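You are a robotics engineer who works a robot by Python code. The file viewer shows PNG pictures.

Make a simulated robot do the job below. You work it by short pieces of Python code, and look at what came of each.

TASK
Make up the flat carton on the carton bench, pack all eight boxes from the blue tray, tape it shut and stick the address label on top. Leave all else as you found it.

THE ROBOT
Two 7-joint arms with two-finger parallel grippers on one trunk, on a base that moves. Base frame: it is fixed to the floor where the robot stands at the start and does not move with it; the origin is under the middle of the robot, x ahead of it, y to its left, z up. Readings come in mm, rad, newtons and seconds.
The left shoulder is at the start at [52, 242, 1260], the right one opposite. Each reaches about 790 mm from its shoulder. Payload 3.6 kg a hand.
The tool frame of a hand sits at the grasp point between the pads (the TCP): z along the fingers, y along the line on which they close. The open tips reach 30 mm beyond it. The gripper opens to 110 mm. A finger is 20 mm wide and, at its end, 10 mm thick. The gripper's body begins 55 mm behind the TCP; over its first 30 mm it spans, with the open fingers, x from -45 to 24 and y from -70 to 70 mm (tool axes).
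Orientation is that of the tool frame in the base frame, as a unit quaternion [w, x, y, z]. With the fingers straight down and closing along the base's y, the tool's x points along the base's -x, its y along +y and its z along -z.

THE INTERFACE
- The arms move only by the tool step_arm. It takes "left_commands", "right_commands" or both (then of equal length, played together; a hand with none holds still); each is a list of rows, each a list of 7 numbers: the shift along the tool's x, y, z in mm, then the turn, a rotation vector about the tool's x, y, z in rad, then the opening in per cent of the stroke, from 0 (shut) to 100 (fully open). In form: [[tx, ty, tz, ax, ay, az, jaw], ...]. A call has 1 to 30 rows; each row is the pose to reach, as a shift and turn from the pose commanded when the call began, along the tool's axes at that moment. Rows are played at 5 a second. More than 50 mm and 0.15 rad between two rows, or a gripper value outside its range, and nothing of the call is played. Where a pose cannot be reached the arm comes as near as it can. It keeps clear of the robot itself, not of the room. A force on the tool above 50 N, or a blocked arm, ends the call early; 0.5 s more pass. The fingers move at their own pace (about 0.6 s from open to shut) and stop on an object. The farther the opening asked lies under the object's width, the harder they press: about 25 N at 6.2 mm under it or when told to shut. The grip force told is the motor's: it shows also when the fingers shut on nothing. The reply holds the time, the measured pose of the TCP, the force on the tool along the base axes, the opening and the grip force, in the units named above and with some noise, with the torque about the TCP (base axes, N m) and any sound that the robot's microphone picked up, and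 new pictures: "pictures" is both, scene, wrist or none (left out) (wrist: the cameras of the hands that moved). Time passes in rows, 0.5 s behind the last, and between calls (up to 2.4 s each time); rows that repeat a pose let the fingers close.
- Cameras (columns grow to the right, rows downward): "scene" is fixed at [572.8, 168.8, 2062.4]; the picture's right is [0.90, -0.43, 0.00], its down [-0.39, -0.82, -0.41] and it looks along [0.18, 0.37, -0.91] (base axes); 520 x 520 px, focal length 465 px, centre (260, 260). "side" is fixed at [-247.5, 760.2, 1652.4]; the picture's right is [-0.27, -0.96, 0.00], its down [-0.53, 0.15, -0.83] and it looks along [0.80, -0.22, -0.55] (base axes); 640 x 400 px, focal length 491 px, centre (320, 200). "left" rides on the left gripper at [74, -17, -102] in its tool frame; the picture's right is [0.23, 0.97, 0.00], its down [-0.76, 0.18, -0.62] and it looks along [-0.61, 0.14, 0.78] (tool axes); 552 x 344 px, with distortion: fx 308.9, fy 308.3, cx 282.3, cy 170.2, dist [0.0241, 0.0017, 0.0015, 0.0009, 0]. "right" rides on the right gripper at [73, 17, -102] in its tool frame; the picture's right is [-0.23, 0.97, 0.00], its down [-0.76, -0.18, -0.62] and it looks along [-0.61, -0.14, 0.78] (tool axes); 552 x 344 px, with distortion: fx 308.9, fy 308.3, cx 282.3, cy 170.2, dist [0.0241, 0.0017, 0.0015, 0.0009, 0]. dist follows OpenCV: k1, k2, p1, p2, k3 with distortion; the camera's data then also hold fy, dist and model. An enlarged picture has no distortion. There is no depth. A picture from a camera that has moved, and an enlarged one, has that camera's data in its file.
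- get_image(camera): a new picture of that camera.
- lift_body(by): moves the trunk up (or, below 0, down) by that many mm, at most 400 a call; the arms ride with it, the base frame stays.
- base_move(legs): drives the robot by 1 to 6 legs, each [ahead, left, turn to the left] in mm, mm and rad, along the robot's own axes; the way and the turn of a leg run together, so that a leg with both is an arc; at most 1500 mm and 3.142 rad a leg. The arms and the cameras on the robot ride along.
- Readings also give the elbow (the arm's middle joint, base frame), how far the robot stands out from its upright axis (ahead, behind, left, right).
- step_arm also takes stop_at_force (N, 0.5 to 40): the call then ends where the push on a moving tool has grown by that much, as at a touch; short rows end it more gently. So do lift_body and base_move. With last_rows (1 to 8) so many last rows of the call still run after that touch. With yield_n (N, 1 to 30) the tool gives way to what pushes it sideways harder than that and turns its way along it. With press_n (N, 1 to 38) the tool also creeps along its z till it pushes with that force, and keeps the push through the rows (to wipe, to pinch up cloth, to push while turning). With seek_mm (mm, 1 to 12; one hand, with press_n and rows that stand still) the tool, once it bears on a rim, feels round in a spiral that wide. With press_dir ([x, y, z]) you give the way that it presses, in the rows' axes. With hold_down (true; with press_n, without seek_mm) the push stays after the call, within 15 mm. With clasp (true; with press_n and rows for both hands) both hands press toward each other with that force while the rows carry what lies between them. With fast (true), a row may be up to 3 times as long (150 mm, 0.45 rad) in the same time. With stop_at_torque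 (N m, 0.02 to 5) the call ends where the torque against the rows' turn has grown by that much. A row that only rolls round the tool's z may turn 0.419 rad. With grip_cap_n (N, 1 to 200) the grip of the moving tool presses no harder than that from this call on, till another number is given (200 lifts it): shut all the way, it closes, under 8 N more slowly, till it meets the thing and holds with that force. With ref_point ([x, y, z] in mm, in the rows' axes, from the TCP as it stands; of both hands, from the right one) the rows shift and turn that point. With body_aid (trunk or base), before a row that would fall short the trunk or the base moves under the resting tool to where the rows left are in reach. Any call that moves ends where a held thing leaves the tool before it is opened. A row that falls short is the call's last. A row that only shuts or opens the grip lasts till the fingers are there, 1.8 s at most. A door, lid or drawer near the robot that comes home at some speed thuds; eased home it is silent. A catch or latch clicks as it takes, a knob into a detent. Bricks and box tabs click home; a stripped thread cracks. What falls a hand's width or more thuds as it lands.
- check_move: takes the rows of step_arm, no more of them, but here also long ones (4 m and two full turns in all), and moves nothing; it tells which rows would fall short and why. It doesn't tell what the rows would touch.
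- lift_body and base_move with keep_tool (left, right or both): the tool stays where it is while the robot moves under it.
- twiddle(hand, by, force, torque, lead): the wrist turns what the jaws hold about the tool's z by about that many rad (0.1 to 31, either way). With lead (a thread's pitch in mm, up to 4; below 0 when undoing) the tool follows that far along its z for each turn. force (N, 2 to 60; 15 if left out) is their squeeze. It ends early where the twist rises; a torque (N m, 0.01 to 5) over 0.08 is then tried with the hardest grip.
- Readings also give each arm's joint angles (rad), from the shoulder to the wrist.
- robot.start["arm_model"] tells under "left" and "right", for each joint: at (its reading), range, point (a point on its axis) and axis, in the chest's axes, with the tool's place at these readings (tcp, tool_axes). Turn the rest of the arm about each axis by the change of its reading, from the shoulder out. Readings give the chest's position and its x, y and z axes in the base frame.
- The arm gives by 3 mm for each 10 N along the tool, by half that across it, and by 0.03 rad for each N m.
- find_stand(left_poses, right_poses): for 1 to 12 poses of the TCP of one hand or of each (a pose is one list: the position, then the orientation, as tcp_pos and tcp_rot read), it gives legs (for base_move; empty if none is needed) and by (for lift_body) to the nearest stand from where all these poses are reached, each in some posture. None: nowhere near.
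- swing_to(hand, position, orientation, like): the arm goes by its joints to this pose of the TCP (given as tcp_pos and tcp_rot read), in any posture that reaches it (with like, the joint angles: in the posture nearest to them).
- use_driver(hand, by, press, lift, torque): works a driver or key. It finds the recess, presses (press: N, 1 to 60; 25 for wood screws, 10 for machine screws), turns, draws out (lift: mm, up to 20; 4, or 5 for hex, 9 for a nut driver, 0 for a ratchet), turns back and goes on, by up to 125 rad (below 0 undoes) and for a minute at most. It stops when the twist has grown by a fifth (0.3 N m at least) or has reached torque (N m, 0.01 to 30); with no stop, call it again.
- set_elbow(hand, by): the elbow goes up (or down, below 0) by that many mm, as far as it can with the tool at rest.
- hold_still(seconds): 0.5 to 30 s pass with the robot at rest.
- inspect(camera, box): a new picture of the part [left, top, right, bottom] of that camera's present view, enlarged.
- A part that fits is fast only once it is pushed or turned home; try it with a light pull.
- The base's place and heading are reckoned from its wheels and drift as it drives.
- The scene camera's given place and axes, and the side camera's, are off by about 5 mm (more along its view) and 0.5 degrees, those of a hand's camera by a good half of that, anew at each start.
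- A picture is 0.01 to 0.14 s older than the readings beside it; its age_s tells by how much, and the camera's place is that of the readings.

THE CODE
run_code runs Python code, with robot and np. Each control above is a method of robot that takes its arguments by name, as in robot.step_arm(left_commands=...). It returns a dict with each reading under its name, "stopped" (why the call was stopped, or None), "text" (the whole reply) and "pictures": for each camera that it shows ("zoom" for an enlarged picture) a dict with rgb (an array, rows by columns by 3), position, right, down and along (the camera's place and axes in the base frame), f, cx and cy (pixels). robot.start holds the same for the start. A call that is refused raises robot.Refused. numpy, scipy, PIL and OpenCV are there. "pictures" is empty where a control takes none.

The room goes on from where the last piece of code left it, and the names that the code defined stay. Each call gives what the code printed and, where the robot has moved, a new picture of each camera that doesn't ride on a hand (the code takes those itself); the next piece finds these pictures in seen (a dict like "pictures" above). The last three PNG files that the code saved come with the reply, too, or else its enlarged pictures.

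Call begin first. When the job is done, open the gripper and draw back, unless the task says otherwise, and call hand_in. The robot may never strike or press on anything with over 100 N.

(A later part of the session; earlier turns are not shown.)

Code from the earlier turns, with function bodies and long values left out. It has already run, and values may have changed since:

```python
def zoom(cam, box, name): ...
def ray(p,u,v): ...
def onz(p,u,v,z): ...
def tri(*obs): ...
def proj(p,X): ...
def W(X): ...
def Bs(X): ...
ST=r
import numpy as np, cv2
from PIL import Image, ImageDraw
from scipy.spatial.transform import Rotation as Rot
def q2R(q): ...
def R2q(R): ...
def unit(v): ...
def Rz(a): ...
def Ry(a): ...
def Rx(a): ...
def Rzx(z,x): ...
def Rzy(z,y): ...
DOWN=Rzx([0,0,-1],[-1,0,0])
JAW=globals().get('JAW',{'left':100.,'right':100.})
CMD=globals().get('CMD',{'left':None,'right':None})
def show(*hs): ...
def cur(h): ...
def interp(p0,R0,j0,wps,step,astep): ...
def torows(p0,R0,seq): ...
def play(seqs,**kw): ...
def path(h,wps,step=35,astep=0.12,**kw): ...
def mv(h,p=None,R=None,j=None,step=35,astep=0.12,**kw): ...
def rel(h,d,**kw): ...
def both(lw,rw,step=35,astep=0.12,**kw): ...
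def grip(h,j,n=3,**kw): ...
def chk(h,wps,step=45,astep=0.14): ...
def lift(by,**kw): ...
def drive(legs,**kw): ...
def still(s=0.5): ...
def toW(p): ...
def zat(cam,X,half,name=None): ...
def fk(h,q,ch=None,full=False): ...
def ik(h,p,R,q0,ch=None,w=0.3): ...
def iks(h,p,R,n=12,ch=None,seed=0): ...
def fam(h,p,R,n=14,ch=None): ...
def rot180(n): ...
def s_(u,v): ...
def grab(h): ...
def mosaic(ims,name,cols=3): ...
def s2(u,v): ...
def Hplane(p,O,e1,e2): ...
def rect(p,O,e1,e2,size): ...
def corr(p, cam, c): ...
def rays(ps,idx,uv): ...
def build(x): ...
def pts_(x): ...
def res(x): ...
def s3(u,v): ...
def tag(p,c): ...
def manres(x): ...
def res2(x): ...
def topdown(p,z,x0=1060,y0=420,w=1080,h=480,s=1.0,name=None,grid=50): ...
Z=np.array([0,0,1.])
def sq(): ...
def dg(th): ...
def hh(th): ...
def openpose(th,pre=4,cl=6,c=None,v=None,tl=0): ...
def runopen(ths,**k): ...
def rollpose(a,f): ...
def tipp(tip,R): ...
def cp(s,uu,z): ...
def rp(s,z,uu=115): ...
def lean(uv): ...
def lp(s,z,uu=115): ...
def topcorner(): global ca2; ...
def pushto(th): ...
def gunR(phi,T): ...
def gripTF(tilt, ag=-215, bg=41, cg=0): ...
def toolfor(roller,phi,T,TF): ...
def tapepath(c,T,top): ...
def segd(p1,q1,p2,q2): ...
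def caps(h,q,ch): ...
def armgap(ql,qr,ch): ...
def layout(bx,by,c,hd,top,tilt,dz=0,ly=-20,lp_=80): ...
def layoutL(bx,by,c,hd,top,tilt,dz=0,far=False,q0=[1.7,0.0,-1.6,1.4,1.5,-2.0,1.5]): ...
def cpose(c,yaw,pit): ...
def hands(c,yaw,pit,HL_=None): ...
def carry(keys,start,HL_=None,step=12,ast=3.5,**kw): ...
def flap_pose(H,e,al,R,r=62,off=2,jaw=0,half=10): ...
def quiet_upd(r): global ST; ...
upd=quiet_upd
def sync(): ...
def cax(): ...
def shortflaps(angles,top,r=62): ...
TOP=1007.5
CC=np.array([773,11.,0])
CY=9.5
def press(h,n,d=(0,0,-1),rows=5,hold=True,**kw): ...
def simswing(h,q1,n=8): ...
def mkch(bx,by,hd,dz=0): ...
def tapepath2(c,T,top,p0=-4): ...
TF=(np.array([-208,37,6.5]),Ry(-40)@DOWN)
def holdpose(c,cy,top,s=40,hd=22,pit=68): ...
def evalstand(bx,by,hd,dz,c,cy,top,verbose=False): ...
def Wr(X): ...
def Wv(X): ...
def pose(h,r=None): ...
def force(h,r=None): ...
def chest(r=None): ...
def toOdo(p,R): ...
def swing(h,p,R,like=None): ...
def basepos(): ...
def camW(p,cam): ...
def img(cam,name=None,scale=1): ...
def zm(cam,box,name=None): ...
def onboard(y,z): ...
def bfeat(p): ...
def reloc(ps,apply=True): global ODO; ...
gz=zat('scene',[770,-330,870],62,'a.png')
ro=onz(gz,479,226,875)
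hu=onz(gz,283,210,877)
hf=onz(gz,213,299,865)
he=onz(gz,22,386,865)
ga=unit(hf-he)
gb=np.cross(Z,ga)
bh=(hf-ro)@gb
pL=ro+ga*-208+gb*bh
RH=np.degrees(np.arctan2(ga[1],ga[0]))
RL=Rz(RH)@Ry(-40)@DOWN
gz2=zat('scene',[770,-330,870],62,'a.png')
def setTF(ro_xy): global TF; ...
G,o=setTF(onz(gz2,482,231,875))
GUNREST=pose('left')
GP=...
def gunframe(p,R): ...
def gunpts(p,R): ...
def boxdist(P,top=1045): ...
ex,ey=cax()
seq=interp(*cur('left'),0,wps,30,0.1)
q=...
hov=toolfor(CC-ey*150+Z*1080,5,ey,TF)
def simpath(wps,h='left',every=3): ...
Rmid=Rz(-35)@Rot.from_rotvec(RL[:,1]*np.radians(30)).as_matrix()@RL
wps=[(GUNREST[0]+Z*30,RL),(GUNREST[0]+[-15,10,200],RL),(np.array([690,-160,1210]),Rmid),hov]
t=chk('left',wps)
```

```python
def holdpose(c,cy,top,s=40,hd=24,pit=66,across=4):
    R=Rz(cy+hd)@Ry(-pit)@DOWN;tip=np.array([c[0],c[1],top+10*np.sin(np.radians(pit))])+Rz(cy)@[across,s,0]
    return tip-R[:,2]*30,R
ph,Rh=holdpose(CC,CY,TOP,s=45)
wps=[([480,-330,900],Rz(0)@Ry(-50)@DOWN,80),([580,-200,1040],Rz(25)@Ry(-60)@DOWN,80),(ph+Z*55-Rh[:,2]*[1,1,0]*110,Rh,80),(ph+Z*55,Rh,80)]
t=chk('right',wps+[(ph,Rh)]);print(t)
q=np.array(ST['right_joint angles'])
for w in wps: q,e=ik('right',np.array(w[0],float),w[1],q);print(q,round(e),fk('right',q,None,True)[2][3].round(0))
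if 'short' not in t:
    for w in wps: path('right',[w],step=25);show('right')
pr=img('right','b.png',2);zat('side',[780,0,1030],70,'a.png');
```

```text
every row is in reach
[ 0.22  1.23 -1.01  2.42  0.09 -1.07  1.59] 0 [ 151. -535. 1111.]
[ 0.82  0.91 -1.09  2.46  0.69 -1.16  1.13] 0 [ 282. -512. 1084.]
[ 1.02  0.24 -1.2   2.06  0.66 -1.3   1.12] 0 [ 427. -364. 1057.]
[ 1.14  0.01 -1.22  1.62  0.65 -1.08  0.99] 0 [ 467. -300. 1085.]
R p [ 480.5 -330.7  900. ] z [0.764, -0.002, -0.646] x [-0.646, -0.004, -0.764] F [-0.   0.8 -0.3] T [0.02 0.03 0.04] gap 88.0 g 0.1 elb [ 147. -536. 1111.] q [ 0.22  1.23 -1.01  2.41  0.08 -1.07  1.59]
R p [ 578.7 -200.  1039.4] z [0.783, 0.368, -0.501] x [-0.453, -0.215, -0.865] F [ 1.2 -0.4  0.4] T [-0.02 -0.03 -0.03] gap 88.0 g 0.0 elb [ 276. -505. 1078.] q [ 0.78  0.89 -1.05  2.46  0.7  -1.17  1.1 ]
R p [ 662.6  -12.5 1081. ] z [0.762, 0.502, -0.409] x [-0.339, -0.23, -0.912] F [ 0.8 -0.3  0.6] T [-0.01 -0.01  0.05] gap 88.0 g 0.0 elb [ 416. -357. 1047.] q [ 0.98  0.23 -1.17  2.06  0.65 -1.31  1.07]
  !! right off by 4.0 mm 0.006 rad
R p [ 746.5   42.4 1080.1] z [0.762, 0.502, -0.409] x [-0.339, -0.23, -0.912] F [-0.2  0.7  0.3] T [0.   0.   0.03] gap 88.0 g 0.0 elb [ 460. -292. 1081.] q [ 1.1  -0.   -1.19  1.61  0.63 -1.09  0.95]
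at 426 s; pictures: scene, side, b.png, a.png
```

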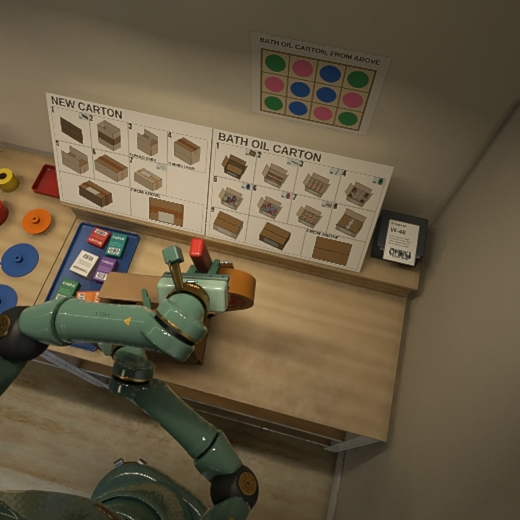

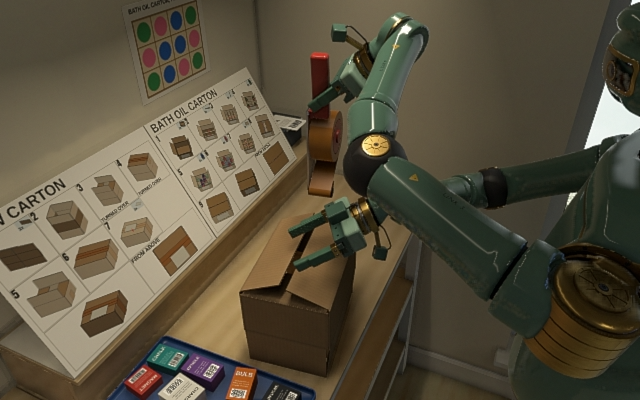

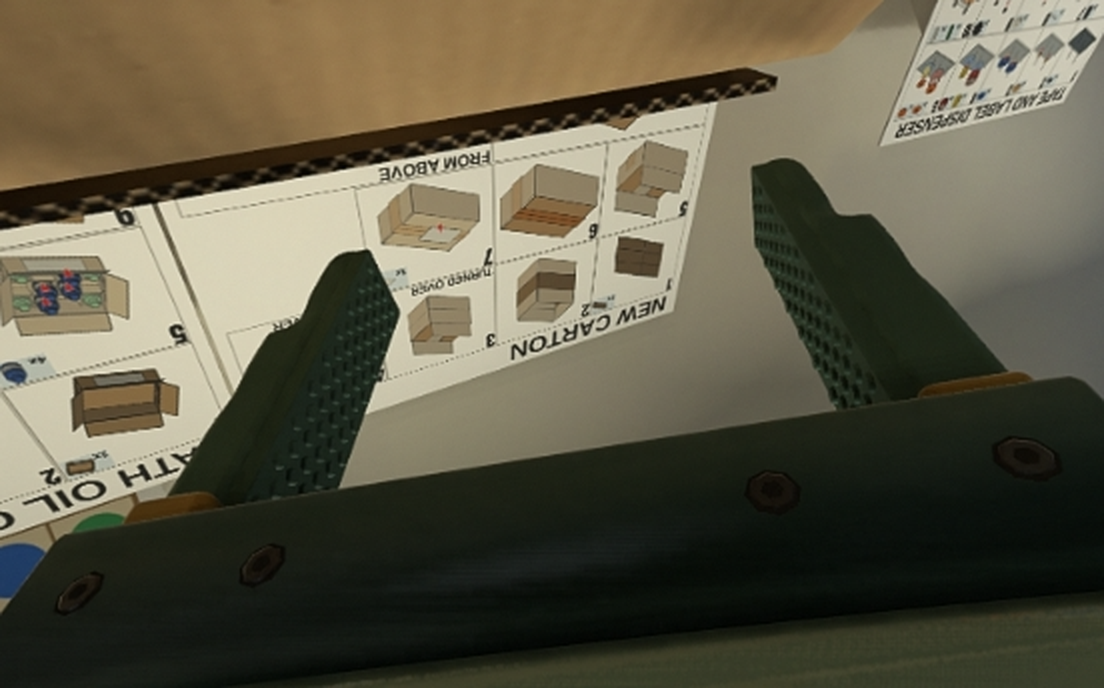

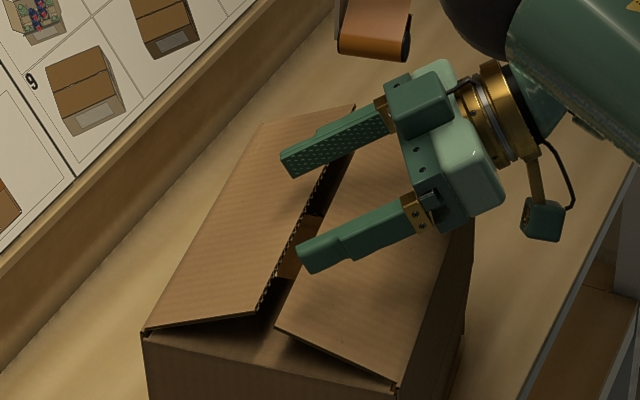

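```python
sync();path('right',[(ph+Z*2,Rh)],step=5,stop_at_force=14);show('right')
press('right',22);show('right');zat('side',[780,0,1030],70,'a.png')
p,R=cur('right')
for d in(3,6,3,0):
    play({'right':[(p+ey*d,R,80)]});print(d,force('right').round(1),pose('right')[0].round(1))
    if d==6: zat('side',[780,0,1030],70,'b.png')
pr=img('right','c.png',2)
```

```text
R p [ 746.9   40.  1034.1] z [0.761, 0.509, -0.402] x [-0.338, -0.218, -0.916] F [ 0.6 -0.4  4.9] T [ 0.05 -0.11 -0.01] gap 88.0 g 0.3 elb [ 444. -293. 1057.] q [ 1.02  0.01 -1.22  1.56  0.51 -0.96  0.92]
R p [ 744.9   40.1 1029.2] z [0.769, 0.512, -0.383] x [-0.318, -0.213, -0.924] F [-0.9  0.8 21.2] T [ 0.16 -0.49  0.  ] gap 88.0 g 0.1 elb [ 437. -292. 1046.] q [ 0.99  0.01 -1.23  1.55  0.46 -0.92  0.92]
3 [-0.1 -0.7 21.5] [ 744.3   44.  1028.6]
6 [-0.5 -0.2 20.8] [ 744.6   46.9 1028.1]
3 [-0.5  0.4 21.1] [ 744.3   44.5 1028.4]
0 [-0.3 -0.3 21.1] [ 743.3   42.7 1028.8]
at 432 s; pictures: scene, side, a.png, b.png, c.png
```

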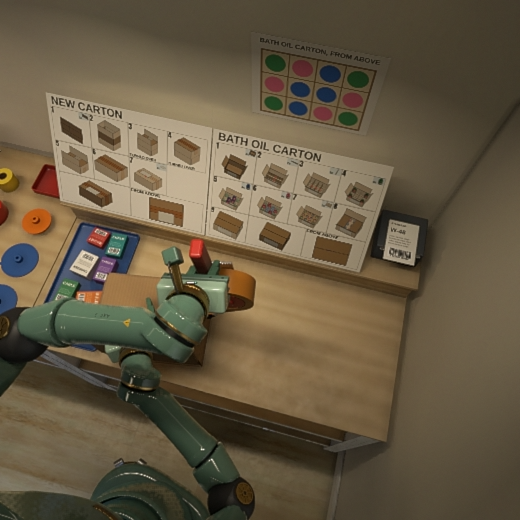

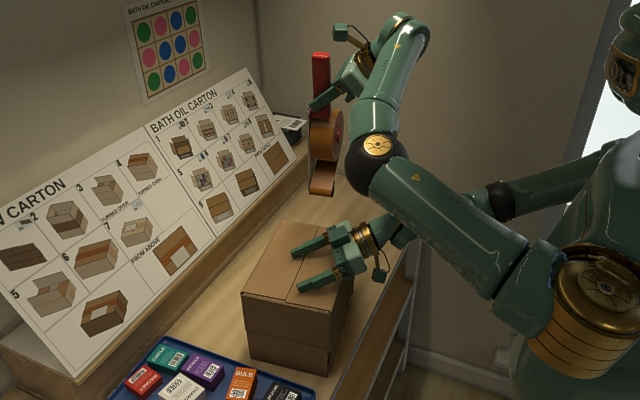

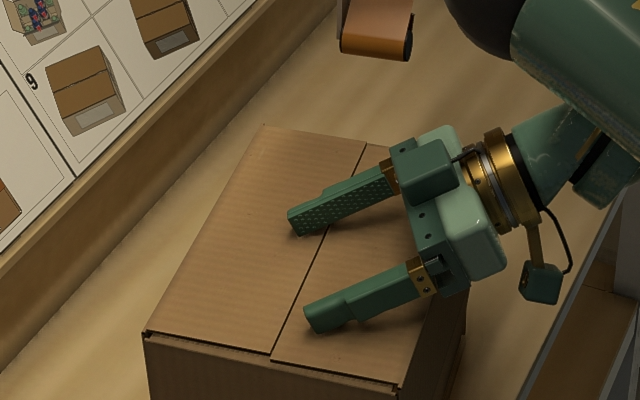

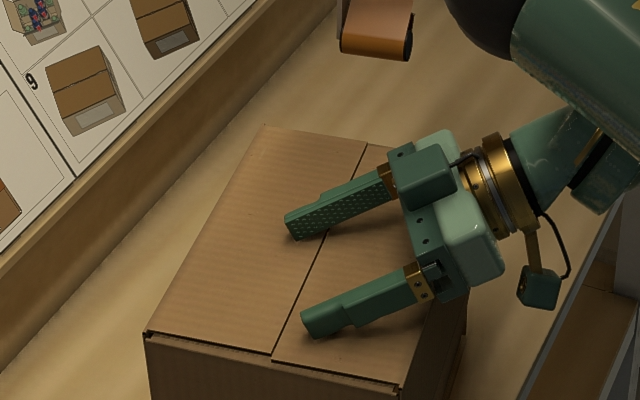

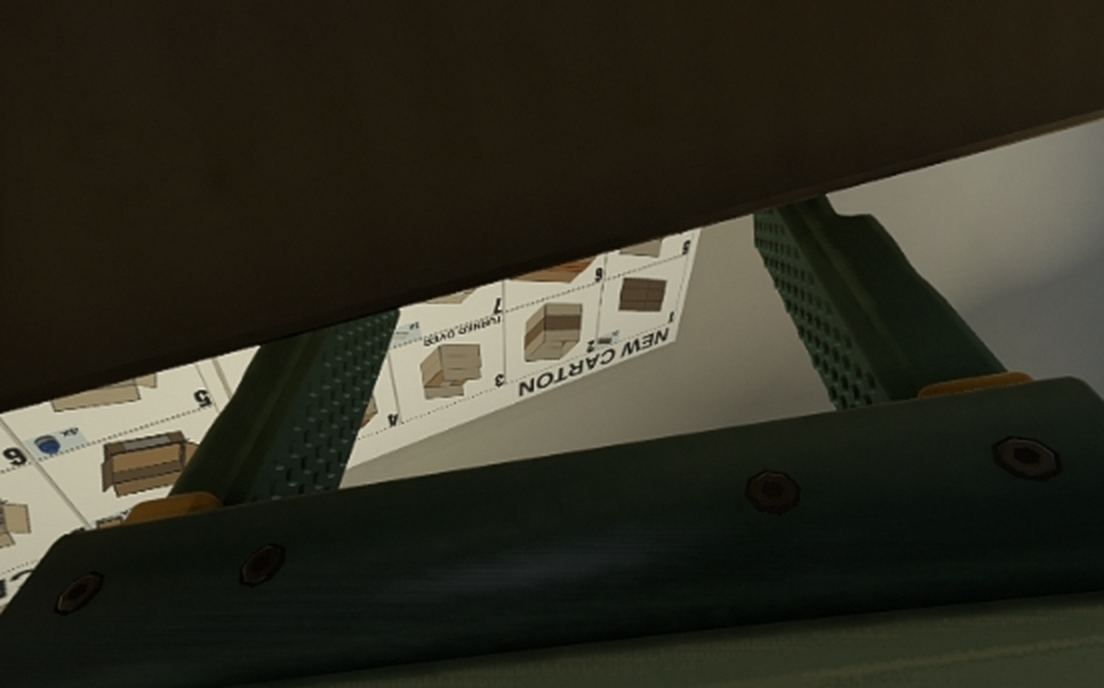

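```python
press('right',26);show('right')
cb=zat('side',[780,0,1010],60,'a.png');pl=img('left','b.png',2)
Image.fromarray(topdown(cb,TOP,x0=900,y0=170,w=320,h=260,s=0.5,grid=20)).save('c.png')
```

```text
R p [ 743.6   41.5 1027. ] z [0.773, 0.513, -0.374] x [-0.31, -0.209, -0.928] F [-1.   0.3 25.2] T [ 0.18 -0.61  0.02] gap 88.0 g 0.0 elb [ 437. -294. 1047.] q [ 0.98  0.01 -1.23  1.55  0.45 -0.91  0.91]
at 433 s; pictures: scene, side, a.png, b.png, c.png
```

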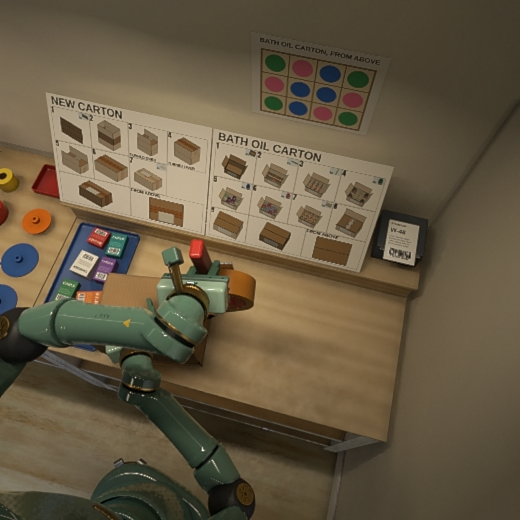

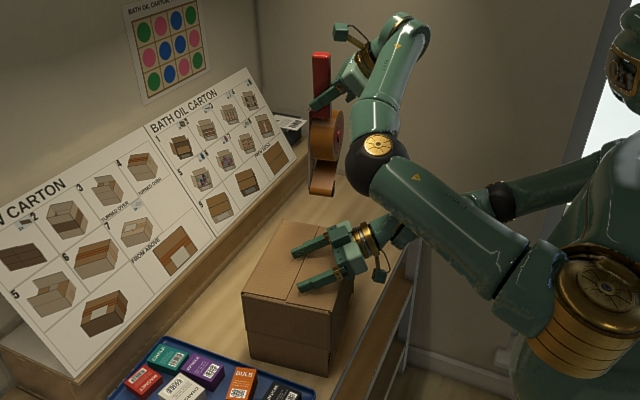

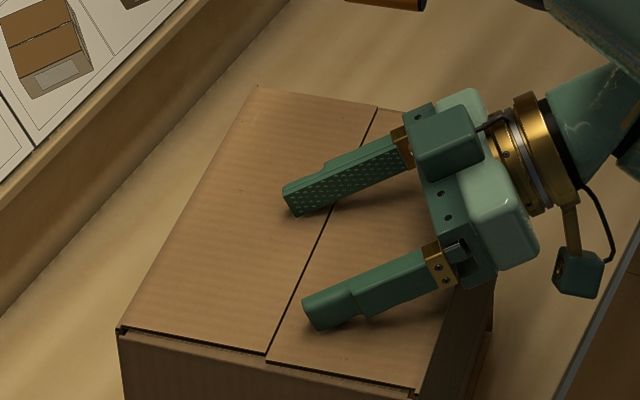

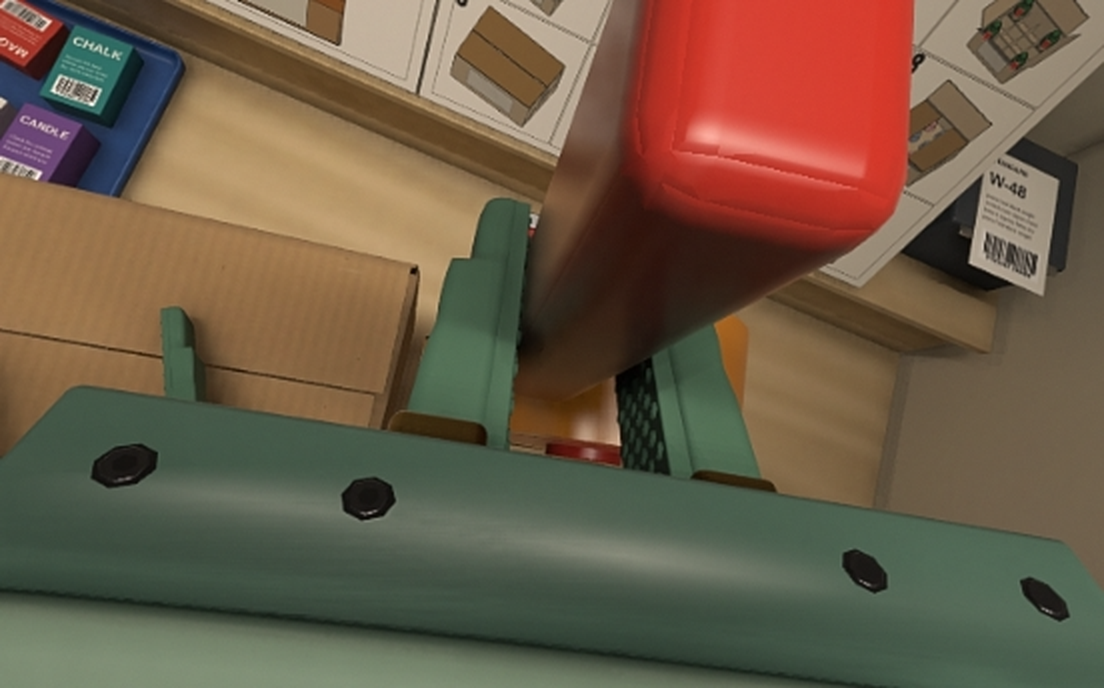

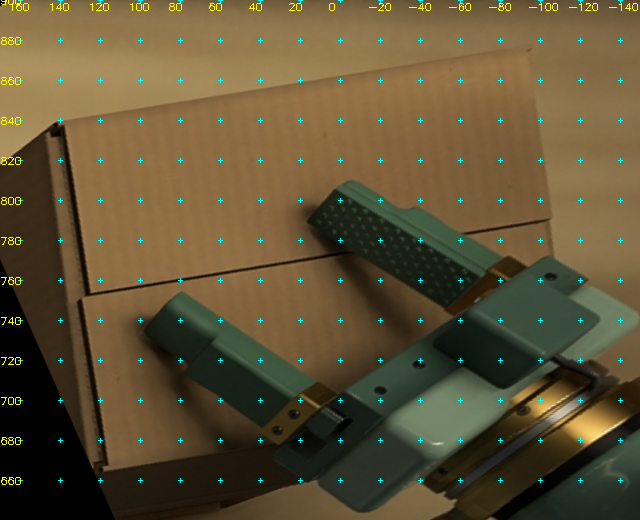

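```python
print(onz(pl,381/2,394/2,TOP),onz(pl,100/2,346/2,TOP),onz(pl,418/2,268/2,TOP-4))
CC=np.array([772,12.5,0]);ex,ey=cax()
def gp(s,h,phi,x=0): return toolfor(CC+ey*s+ex*x+Z*(TOP+h),phi,ey,TF)
def gstate(tag=''):
    o,G=gunframe(*pose('left'));q=(o-CC)@Rz(CY);f=(force('left')+Z*3.9)@Rz(CY)
    phi=np.degrees(np.arctan2(-G[:,0]@ey,-G[2,0]))
    print(tag,'x %.1f s %.1f h %.1f phi %.1f tiltc %.1f| F x %.1f s %.1f z %.1f | Tc %.2f gap %.1f| RF'%(q[0],q[1],o[2]-TOP,phi,np.degrees(G[2,2]),*f,Wv(ST['left_torque'])@G[:,2],ST['left_finger_gap']),force('right').round(1))
CMD['left']=None
wps=[gp(-160,40,-2),gp(-152,-45,-3)]
t=chk('left',wps+[gp(-133,-45,-3)]);print(t)
if 'short' not in t:
    path('left',wps,step=12);still(0.5);gstate();sync();
    r=path('left',[gp(-128,-45,-3)],step=1.5,stop_at_force=3);still(0.5);gstate()
zat('scene',[790,-130,980],40,'a.png');zat('side',[790,-130,1000],45,'b.png');img('right','c.png',2);
```

```text
[ 790.44 -103.2  1007.5 ] [ 765.62   49.78 1007.5 ] [ 876.92  -94.86 1003.5 ]
every row is in reach
 x -0.0 s -152.5 h -46.2 phi -2.8 tiltc 0.3| F x -0.2 s -0.7 z -0.4 | Tc -0.05 gap 22.0| RF [-0.2  0.7 25. ]
STOPPED stopped in row 15 (left hand): the force on the tool changed by as much as was asked; the commanded pose now lies on the row's line, as far along as the tool got
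 x -1.3 s -138.2 h -46.1 phi -2.1 tiltc 0.5| F x -0.2 s -2.1 z -0.4 | Tc 0.55 gap 22.0| RF [-0.5 -0.7 25.1]
at 441 s; pictures: scene, side, a.png, b.png, c.png
```

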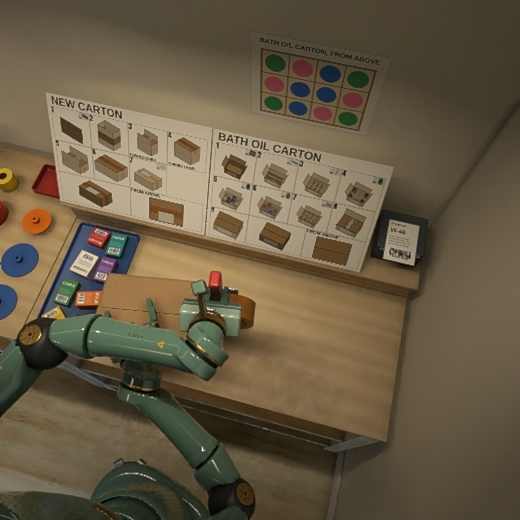

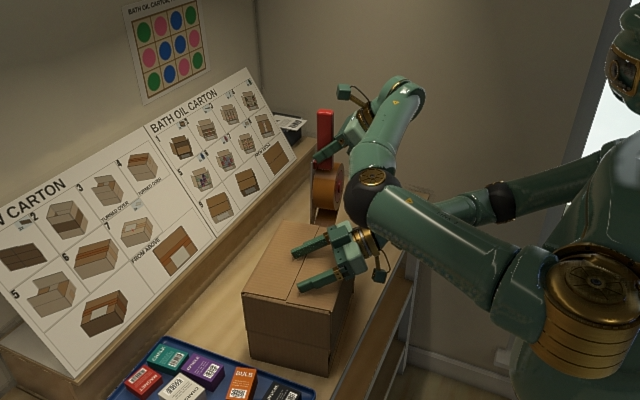

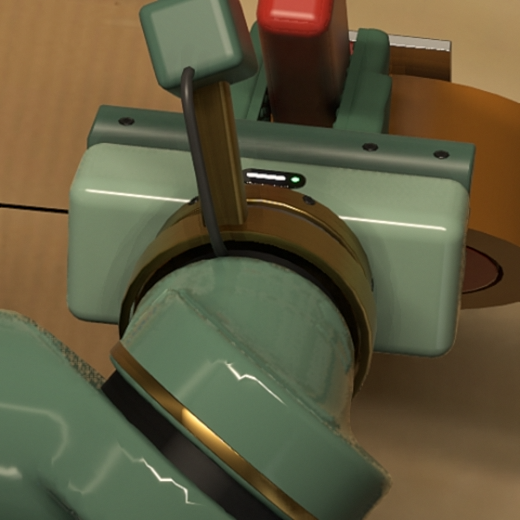

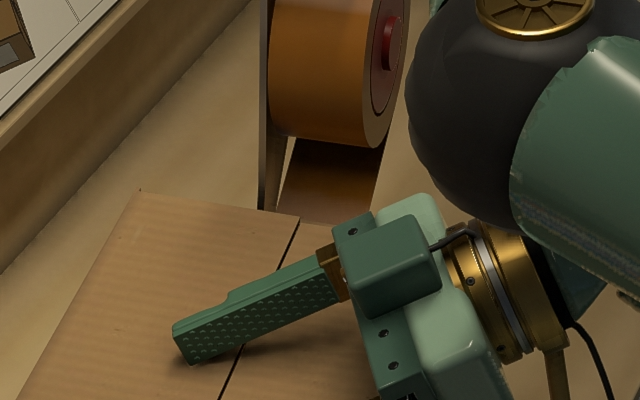

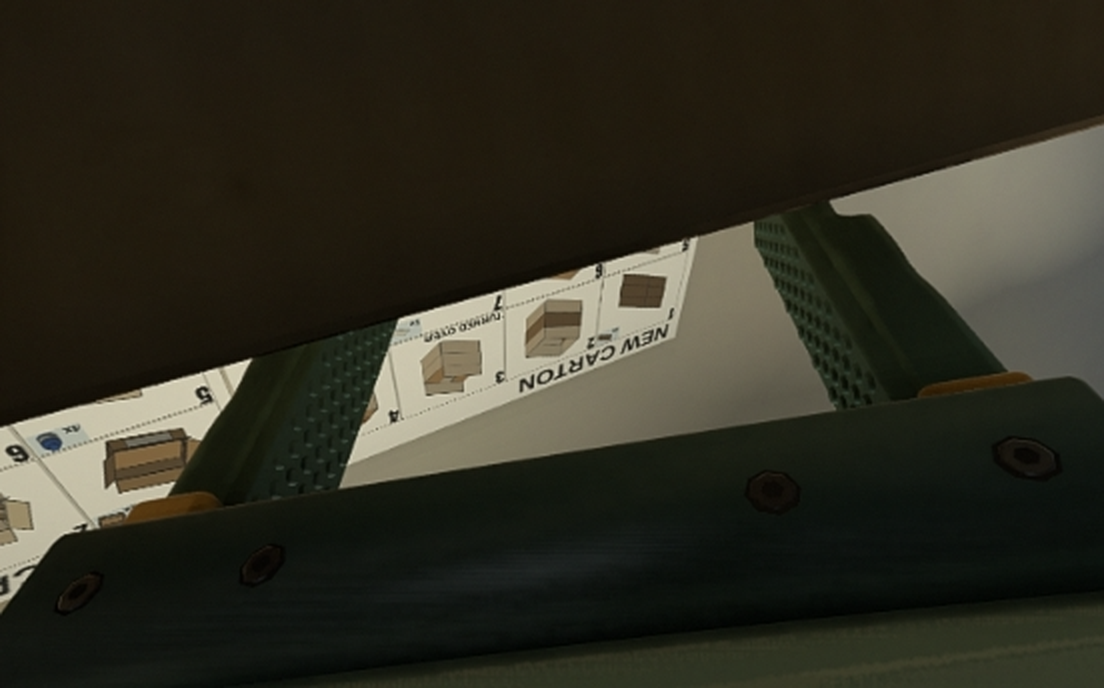

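```python
def gstep(s,h,phi,x=0,step=3,astep=0.03,f=12,tag=''):
    r=path('left',[gp(s,h,phi,x)],step=step,astep=astep,stop_at_force=f);gstate(tag or '%g,%g,%g'%(s,h,phi));return r
import builtins
_print=builtins.print
def play(seqs,**kw):
    n=max(len(s) for s in seqs.values())
    seqs={h:s+[s[-1]]*(n-len(s)) for h,s in seqs.items()}
    i=0
    while i<n:
        m=min(30,n-i)
        st={h:cur(h) for h in seqs}
        while m>1 and any(np.linalg.norm(Rot.from_matrix(st[h][1].T@seqs[h][k][1]).as_rotvec())>2.6 for h in seqs for k in range(i,i+m)): m-=1
        args={h+'_commands':torows(*st[h],seqs[h][i:i+m]) for h in seqs}
        r=upd(robot.step_arm(**args,**kw))
        soft=any(k in kw for k in('press_n','yield_n','seek_mm'))
        for h in seqs:
            p,R,j=seqs[h][i+m-1];JAW[h]=j
            pm,Rm=pose(h)
            err=np.linalg.norm(pm-p);aerr=np.linalg.norm(Rot.from_matrix(R.T@Rm).as_rotvec())
            if r['stopped'] or soft or 'short by' in r['text']: CMD[h]=None
            else: CMD[h]=(p,R)
            if (err>7 or aerr>0.07) and not r['stopped'] and not soft: print('  !! %s off by %.1f mm %.3f rad'%(h,err,aerr))
        if r['stopped']: print('STOPPED',r['stopped'][:90]); return r
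        i+=m
    return r
sync()
gstep(-136,-46,-2.1,step=1);gstep(-134,-46,-2.1,step=1);still(1);gstate()
for h in(-40,-32,-24):
    r=gstep(-134,h,-2.1,step=2)
    if r['stopped']: break
img('left','a.png',2);
```

```text
-136,-46,-2.1 x -0.2 s -137.2 h -44.7 phi -1.8 tiltc -0.2| F x -0.4 s -3.2 z 0.0 | Tc 0.68 gap 22.0| RF [ 0.1  0.8 25. ]
  >> heard: rip
-134,-46,-2.1 x 0.7 s -137.8 h -45.0 phi -1.4 tiltc -0.4| F x -0.5 s -6.1 z 1.0 | Tc 0.87 gap 22.0| RF [-0.4  0.3 25.9]
 x 0.8 s -137.7 h -45.1 phi -1.4 tiltc -0.4| F x -0.4 s -5.4 z 0.9 | Tc 0.89 gap 22.0| RF [-0.1  0.3 25.1]
-134,-40,-2.1 x -0.6 s -137.0 h -38.1 phi -1.6 tiltc -0.2| F x -0.7 s -4.0 z -1.3 | Tc 0.79 gap 22.0| RF [-1.2 -0.2 24. ]
  >> heard: rip
-134,-32,-2.1 x 0.4 s -137.3 h -31.3 phi -1.6 tiltc -0.3| F x -0.5 s -3.9 z -0.7 | Tc 0.76 gap 22.0| RF [ 0.   0.  24.6]
-134,-24,-2.1 x 0.1 s -138.2 h -22.5 phi -1.6 tiltc -0.2| F x 0.2 s -4.3 z 0.2 | Tc 0.77 gap 22.0| RF [-0.8 -0.3 24.8]
at 447 s; pictures: scene, side, a.png
```

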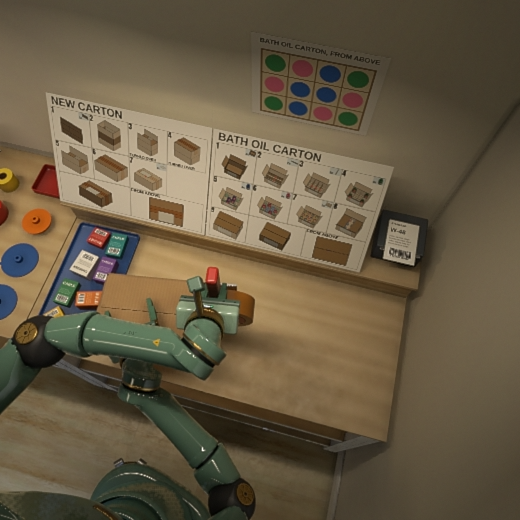

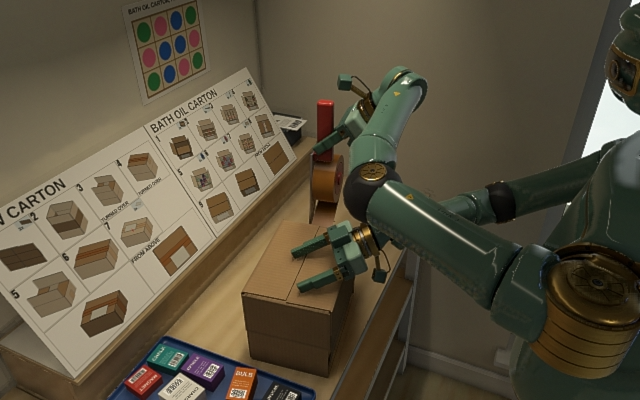

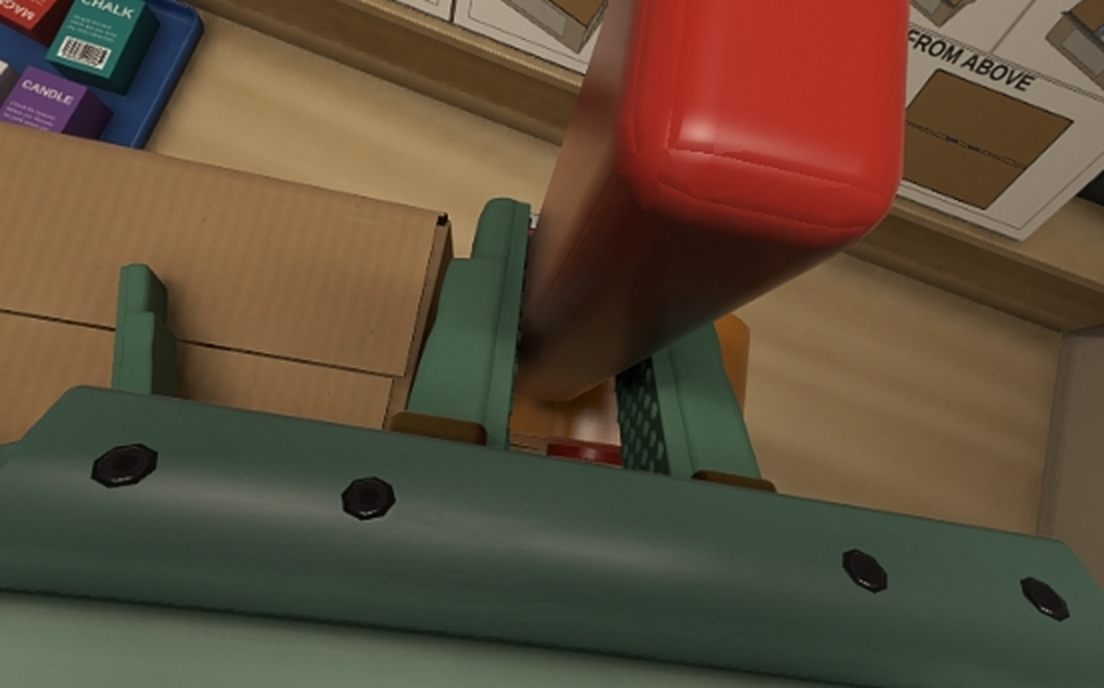

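```python
for s,h,phi in [(-134,-12,-2),(-134,-4,-1),(-133,1,0),(-131,5,2),(-128,8,4),(-124,10,6),(-118,11,8),(-110,11,10)]:
    r=gstep(s,h,phi,step=2)
    if r['stopped'] or force('left')[2]>16: break
zat('side',[790,-110,1010],40,'a.png');zat('scene',[790,-130,980],50,'b.png');
```

```text
>> heard: rip
-134,-12,-2 x 1.0 s -137.0 h -11.6 phi -1.5 tiltc -0.3| F x -0.3 s -4.8 z 0.3 | Tc 0.80 gap 22.0| RF [ 0.  0. 25.]
-134,-4,-1 x -0.1 s -138.0 h -2.9 phi -0.6 tiltc -0.4| F x -1.2 s -3.9 z -0.5 | Tc 0.72 gap 22.0| RF [-0.3  0.2 25.3]
  >> heard: rip
-133,1,0 x 0.7 s -137.1 h 2.7 phi 0.3 tiltc -0.5| F x -0.9 s -3.8 z 2.2 | Tc 0.64 gap 22.0| RF [-0.4  1.4 25.1]
-131,5,2 x -0.1 s -131.1 h 7.0 phi 1.8 tiltc -0.6| F x -0.8 s -2.8 z 1.6 | Tc 0.40 gap 22.0| RF [ 0.1 -1.1 24.6]
-128,8,4 x 0.1 s -128.8 h 9.9 phi 3.7 tiltc -0.7| F x -0.3 s -2.6 z 3.4 | Tc 0.45 gap 22.0| RF [ 0.1  0.6 23.8]
-124,10,6 x 0.1 s -122.9 h 13.1 phi 5.5 tiltc -0.7| F x -0.7 s -0.9 z 6.2 | Tc 0.23 gap 22.0| RF [-0.4 -0.  24.8]
-118,11,8 x 1.5 s -114.9 h 13.2 phi 6.6 tiltc -0.5| F x -0.4 s 0.1 z -0.3 | Tc -0.11 gap 22.0| RF [-0.5 -0.5 24.7]
-110,11,10 x -0.3 s -107.2 h 13.0 phi 9.0 tiltc -0.3| F x -0.2 s 0.5 z 4.5 | Tc -0.12 gap 22.0| RF [ 0.2 -0.4 23.9]
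at 460 s; pictures: scene, side, a.png, b.png
```

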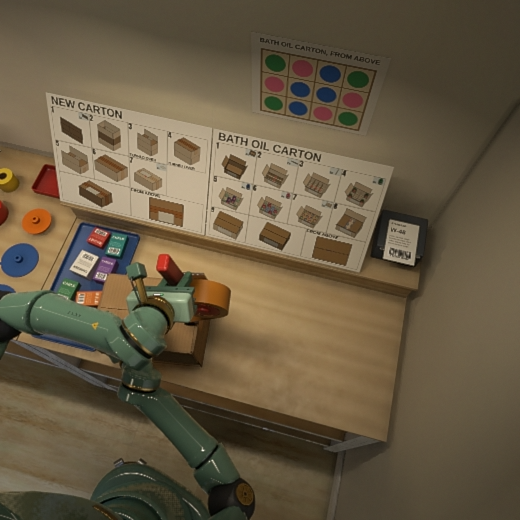

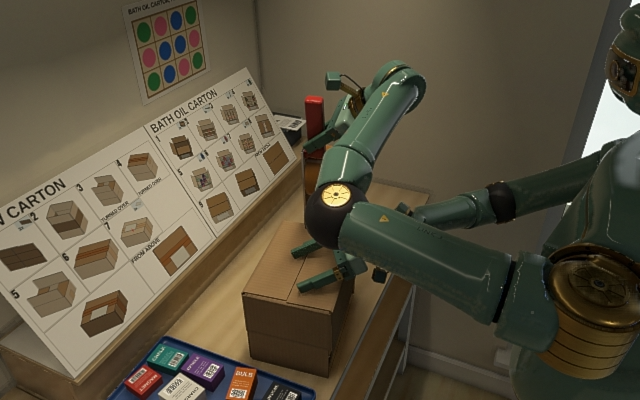

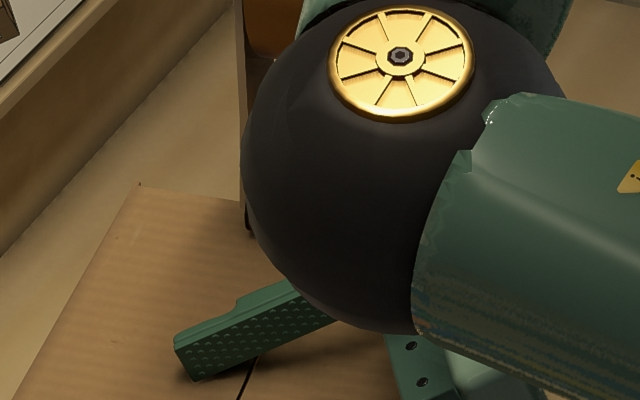

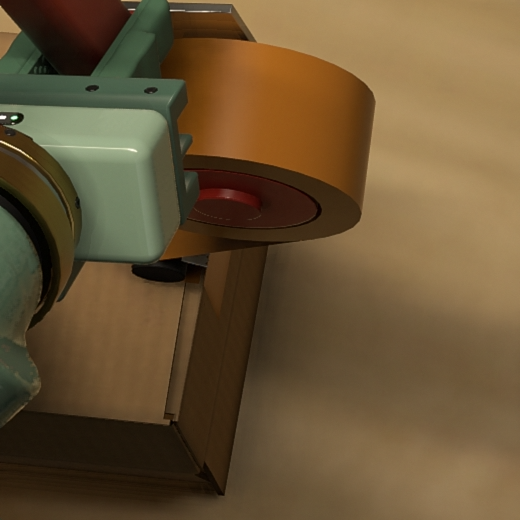

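```python
def groll(s1,phi1,n=9,step=5,x=0,hold=True):
    o,G=gunframe(*pose('left'));q=(o-CC)@Rz(CY);h=o[2]-TOP
    sync();p,R=cur('left')
    seq=[(p,R,0)]*2+interp(p,R,0,[gp(s1,h,phi1,x)],step,0.03)
    r=play({'left':seq},press_n=n,press_dir=[float(v) for v in R.T@(-Z)],**({'hold_down':True} if hold else {}));gstate('roll');return r
groll(-62,10)
zat('side',[790,-90,1010],50,'a.png');zat('scene',[790,-110,990],40,'b.png');img('left','c.png',2);
```

```text
>> heard: rip
roll x 1.3 s -64.7 h 14.1 phi 10.6 tiltc -0.4| F x -0.4 s -1.1 z 10.8 | Tc 0.20 gap 22.0| RF [-0.8  0.3 24. ]
at 463 s; pictures: scene, side, a.png, b.png, c.png
```

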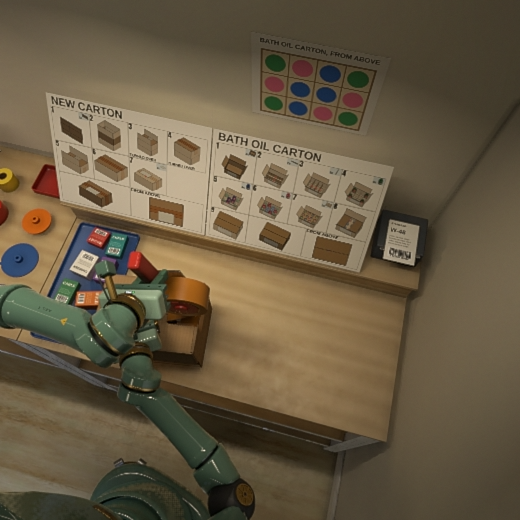

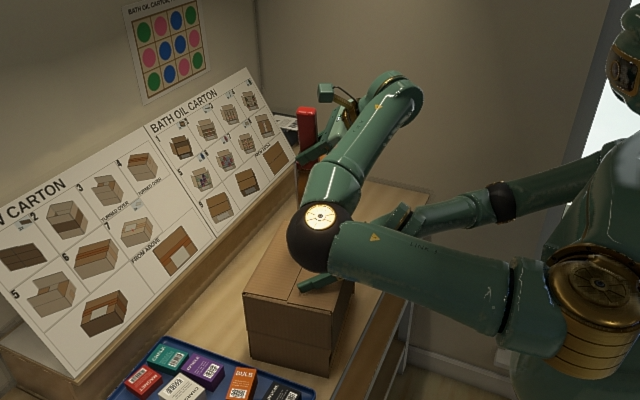

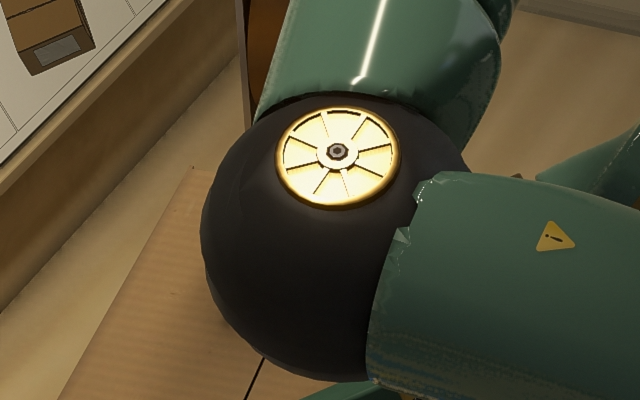

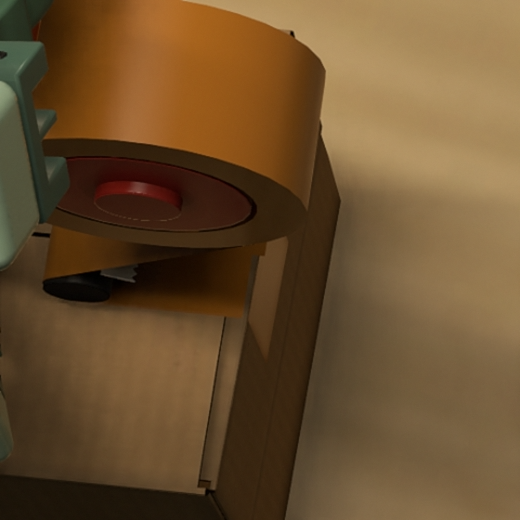

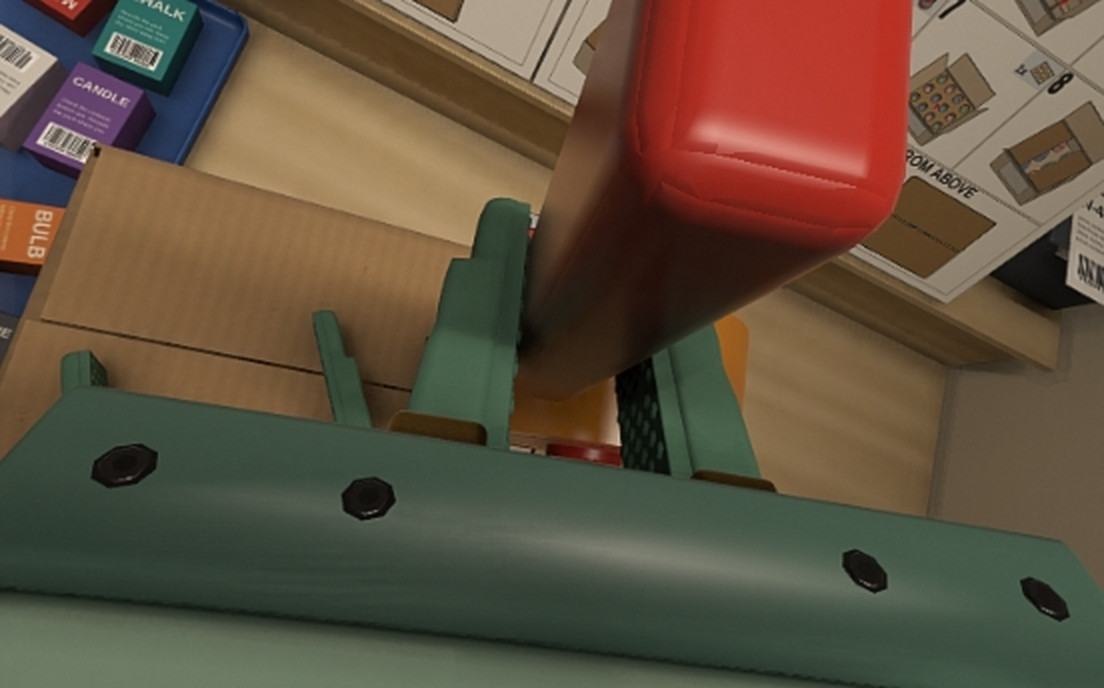

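```python
def slide_hold(targets,n=22):
    CMD['right']=None;p,R=cur('right')
    seq=interp(p,R,JAW['right'],[(np.r_[t[0][:2],p[2]],t[1]) for t in targets],6,0.04)
    r=play({'right':seq},press_n=n,press_dir=[float(v) for v in R.T@(-Z)],hold_down=True);show('right');return r
slide_hold([holdpose(CC,CY,TOP,s=35,hd=14,across=-50),holdpose(CC,CY,TOP,s=0,hd=8,across=-52)])
gstate()
zat('side',[790,-20,1010],60,'a.png');img('left','c.png',2);
```

```text
R p [ 694.6   -3.6 1026.1] z [0.869, 0.276, -0.411] x [-0.391, -0.127, -0.911] F [ 0.5  0.5 21.7] T [ 0.06 -0.47  0.04] gap 88.0 g 0.0 elb [ 391. -286. 1000.] q [ 0.76  0.04 -1.13  1.84  0.28 -1.37  1.16]
 x -0.3 s -61.7 h 11.0 phi 10.0 tiltc -0.2| F x -0.5 s 0.4 z 9.9 | Tc -0.12 gap 22.0| RF [ 0.5  0.5 21.7]
at 467 s; pictures: scene, side, a.png, c.png
```

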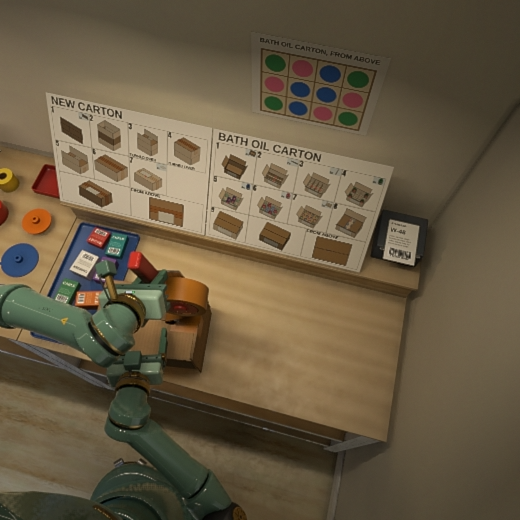

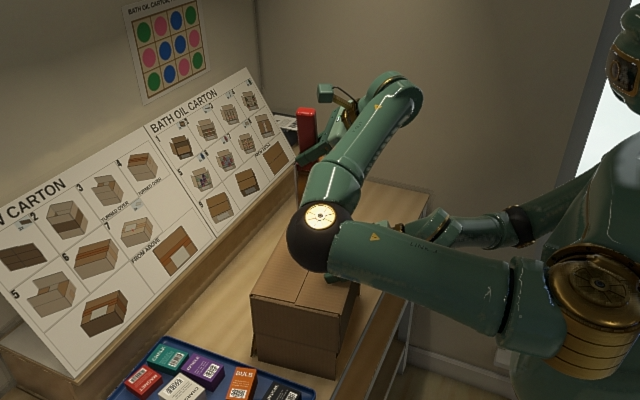

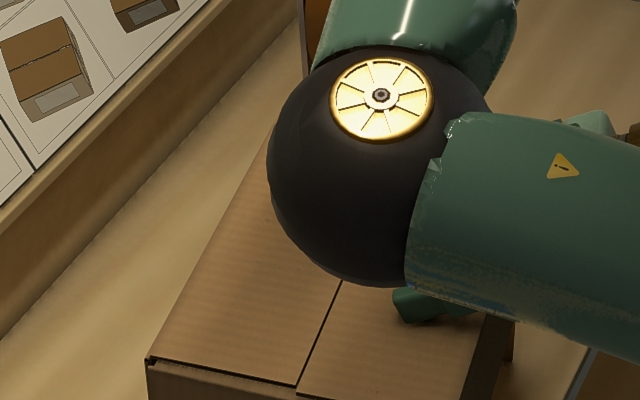

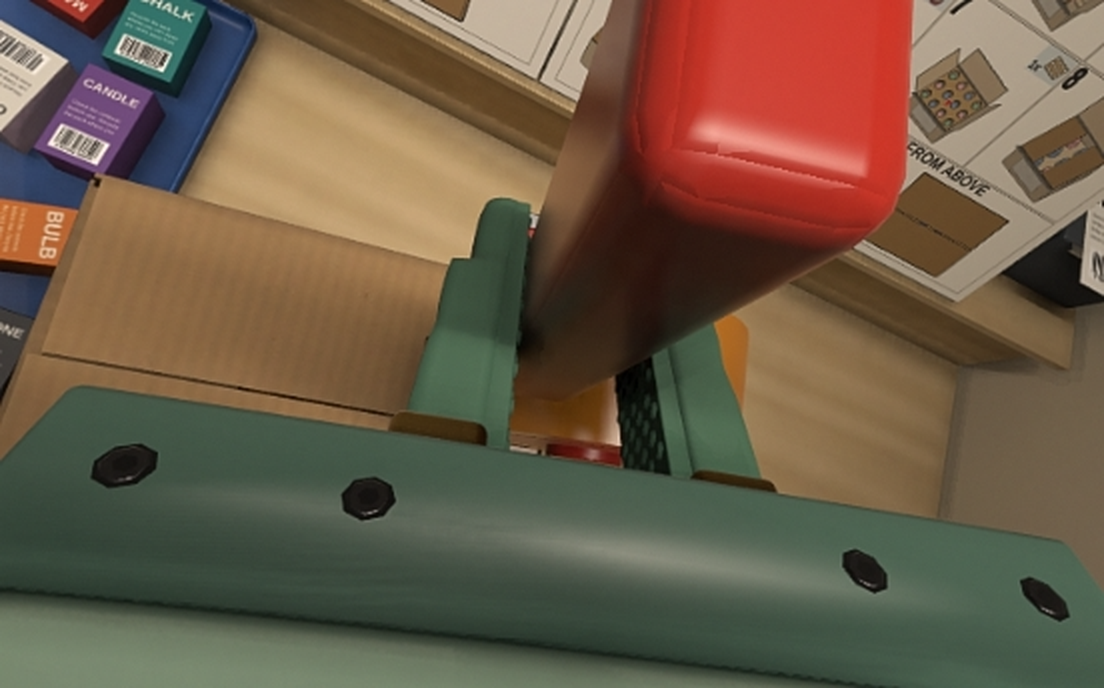

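```python
pl=img('left');cb=zat('side',[770,40,1000],60)
X1,e=tri((pl,42/2,354/2),(zat('side',[790,-20,1010],60),297,386));print(X1,e)
for X in(onz(pl,42/2,354/2,TOP-3),onz(pl,390/2,413/2,TOP-3)): print(X,(X-CC)@Rz(CY))
zat('scene',[780,-100,990],40,'a.png');zat('side',[750,100,900],70,'b.png');img('right','c.png',2);
```

```text
[ 734.17  123.2  1005.94] [0.5, 0.5]
[ 733.72  123.56 1004.5 ] [ -19.42  115.86 1004.5 ]
[ 759.13  -27.06 1004.5 ] [ -19.22  -36.89 1004.5 ]
at 467 s; pictures: a.png, b.png, c.png
```

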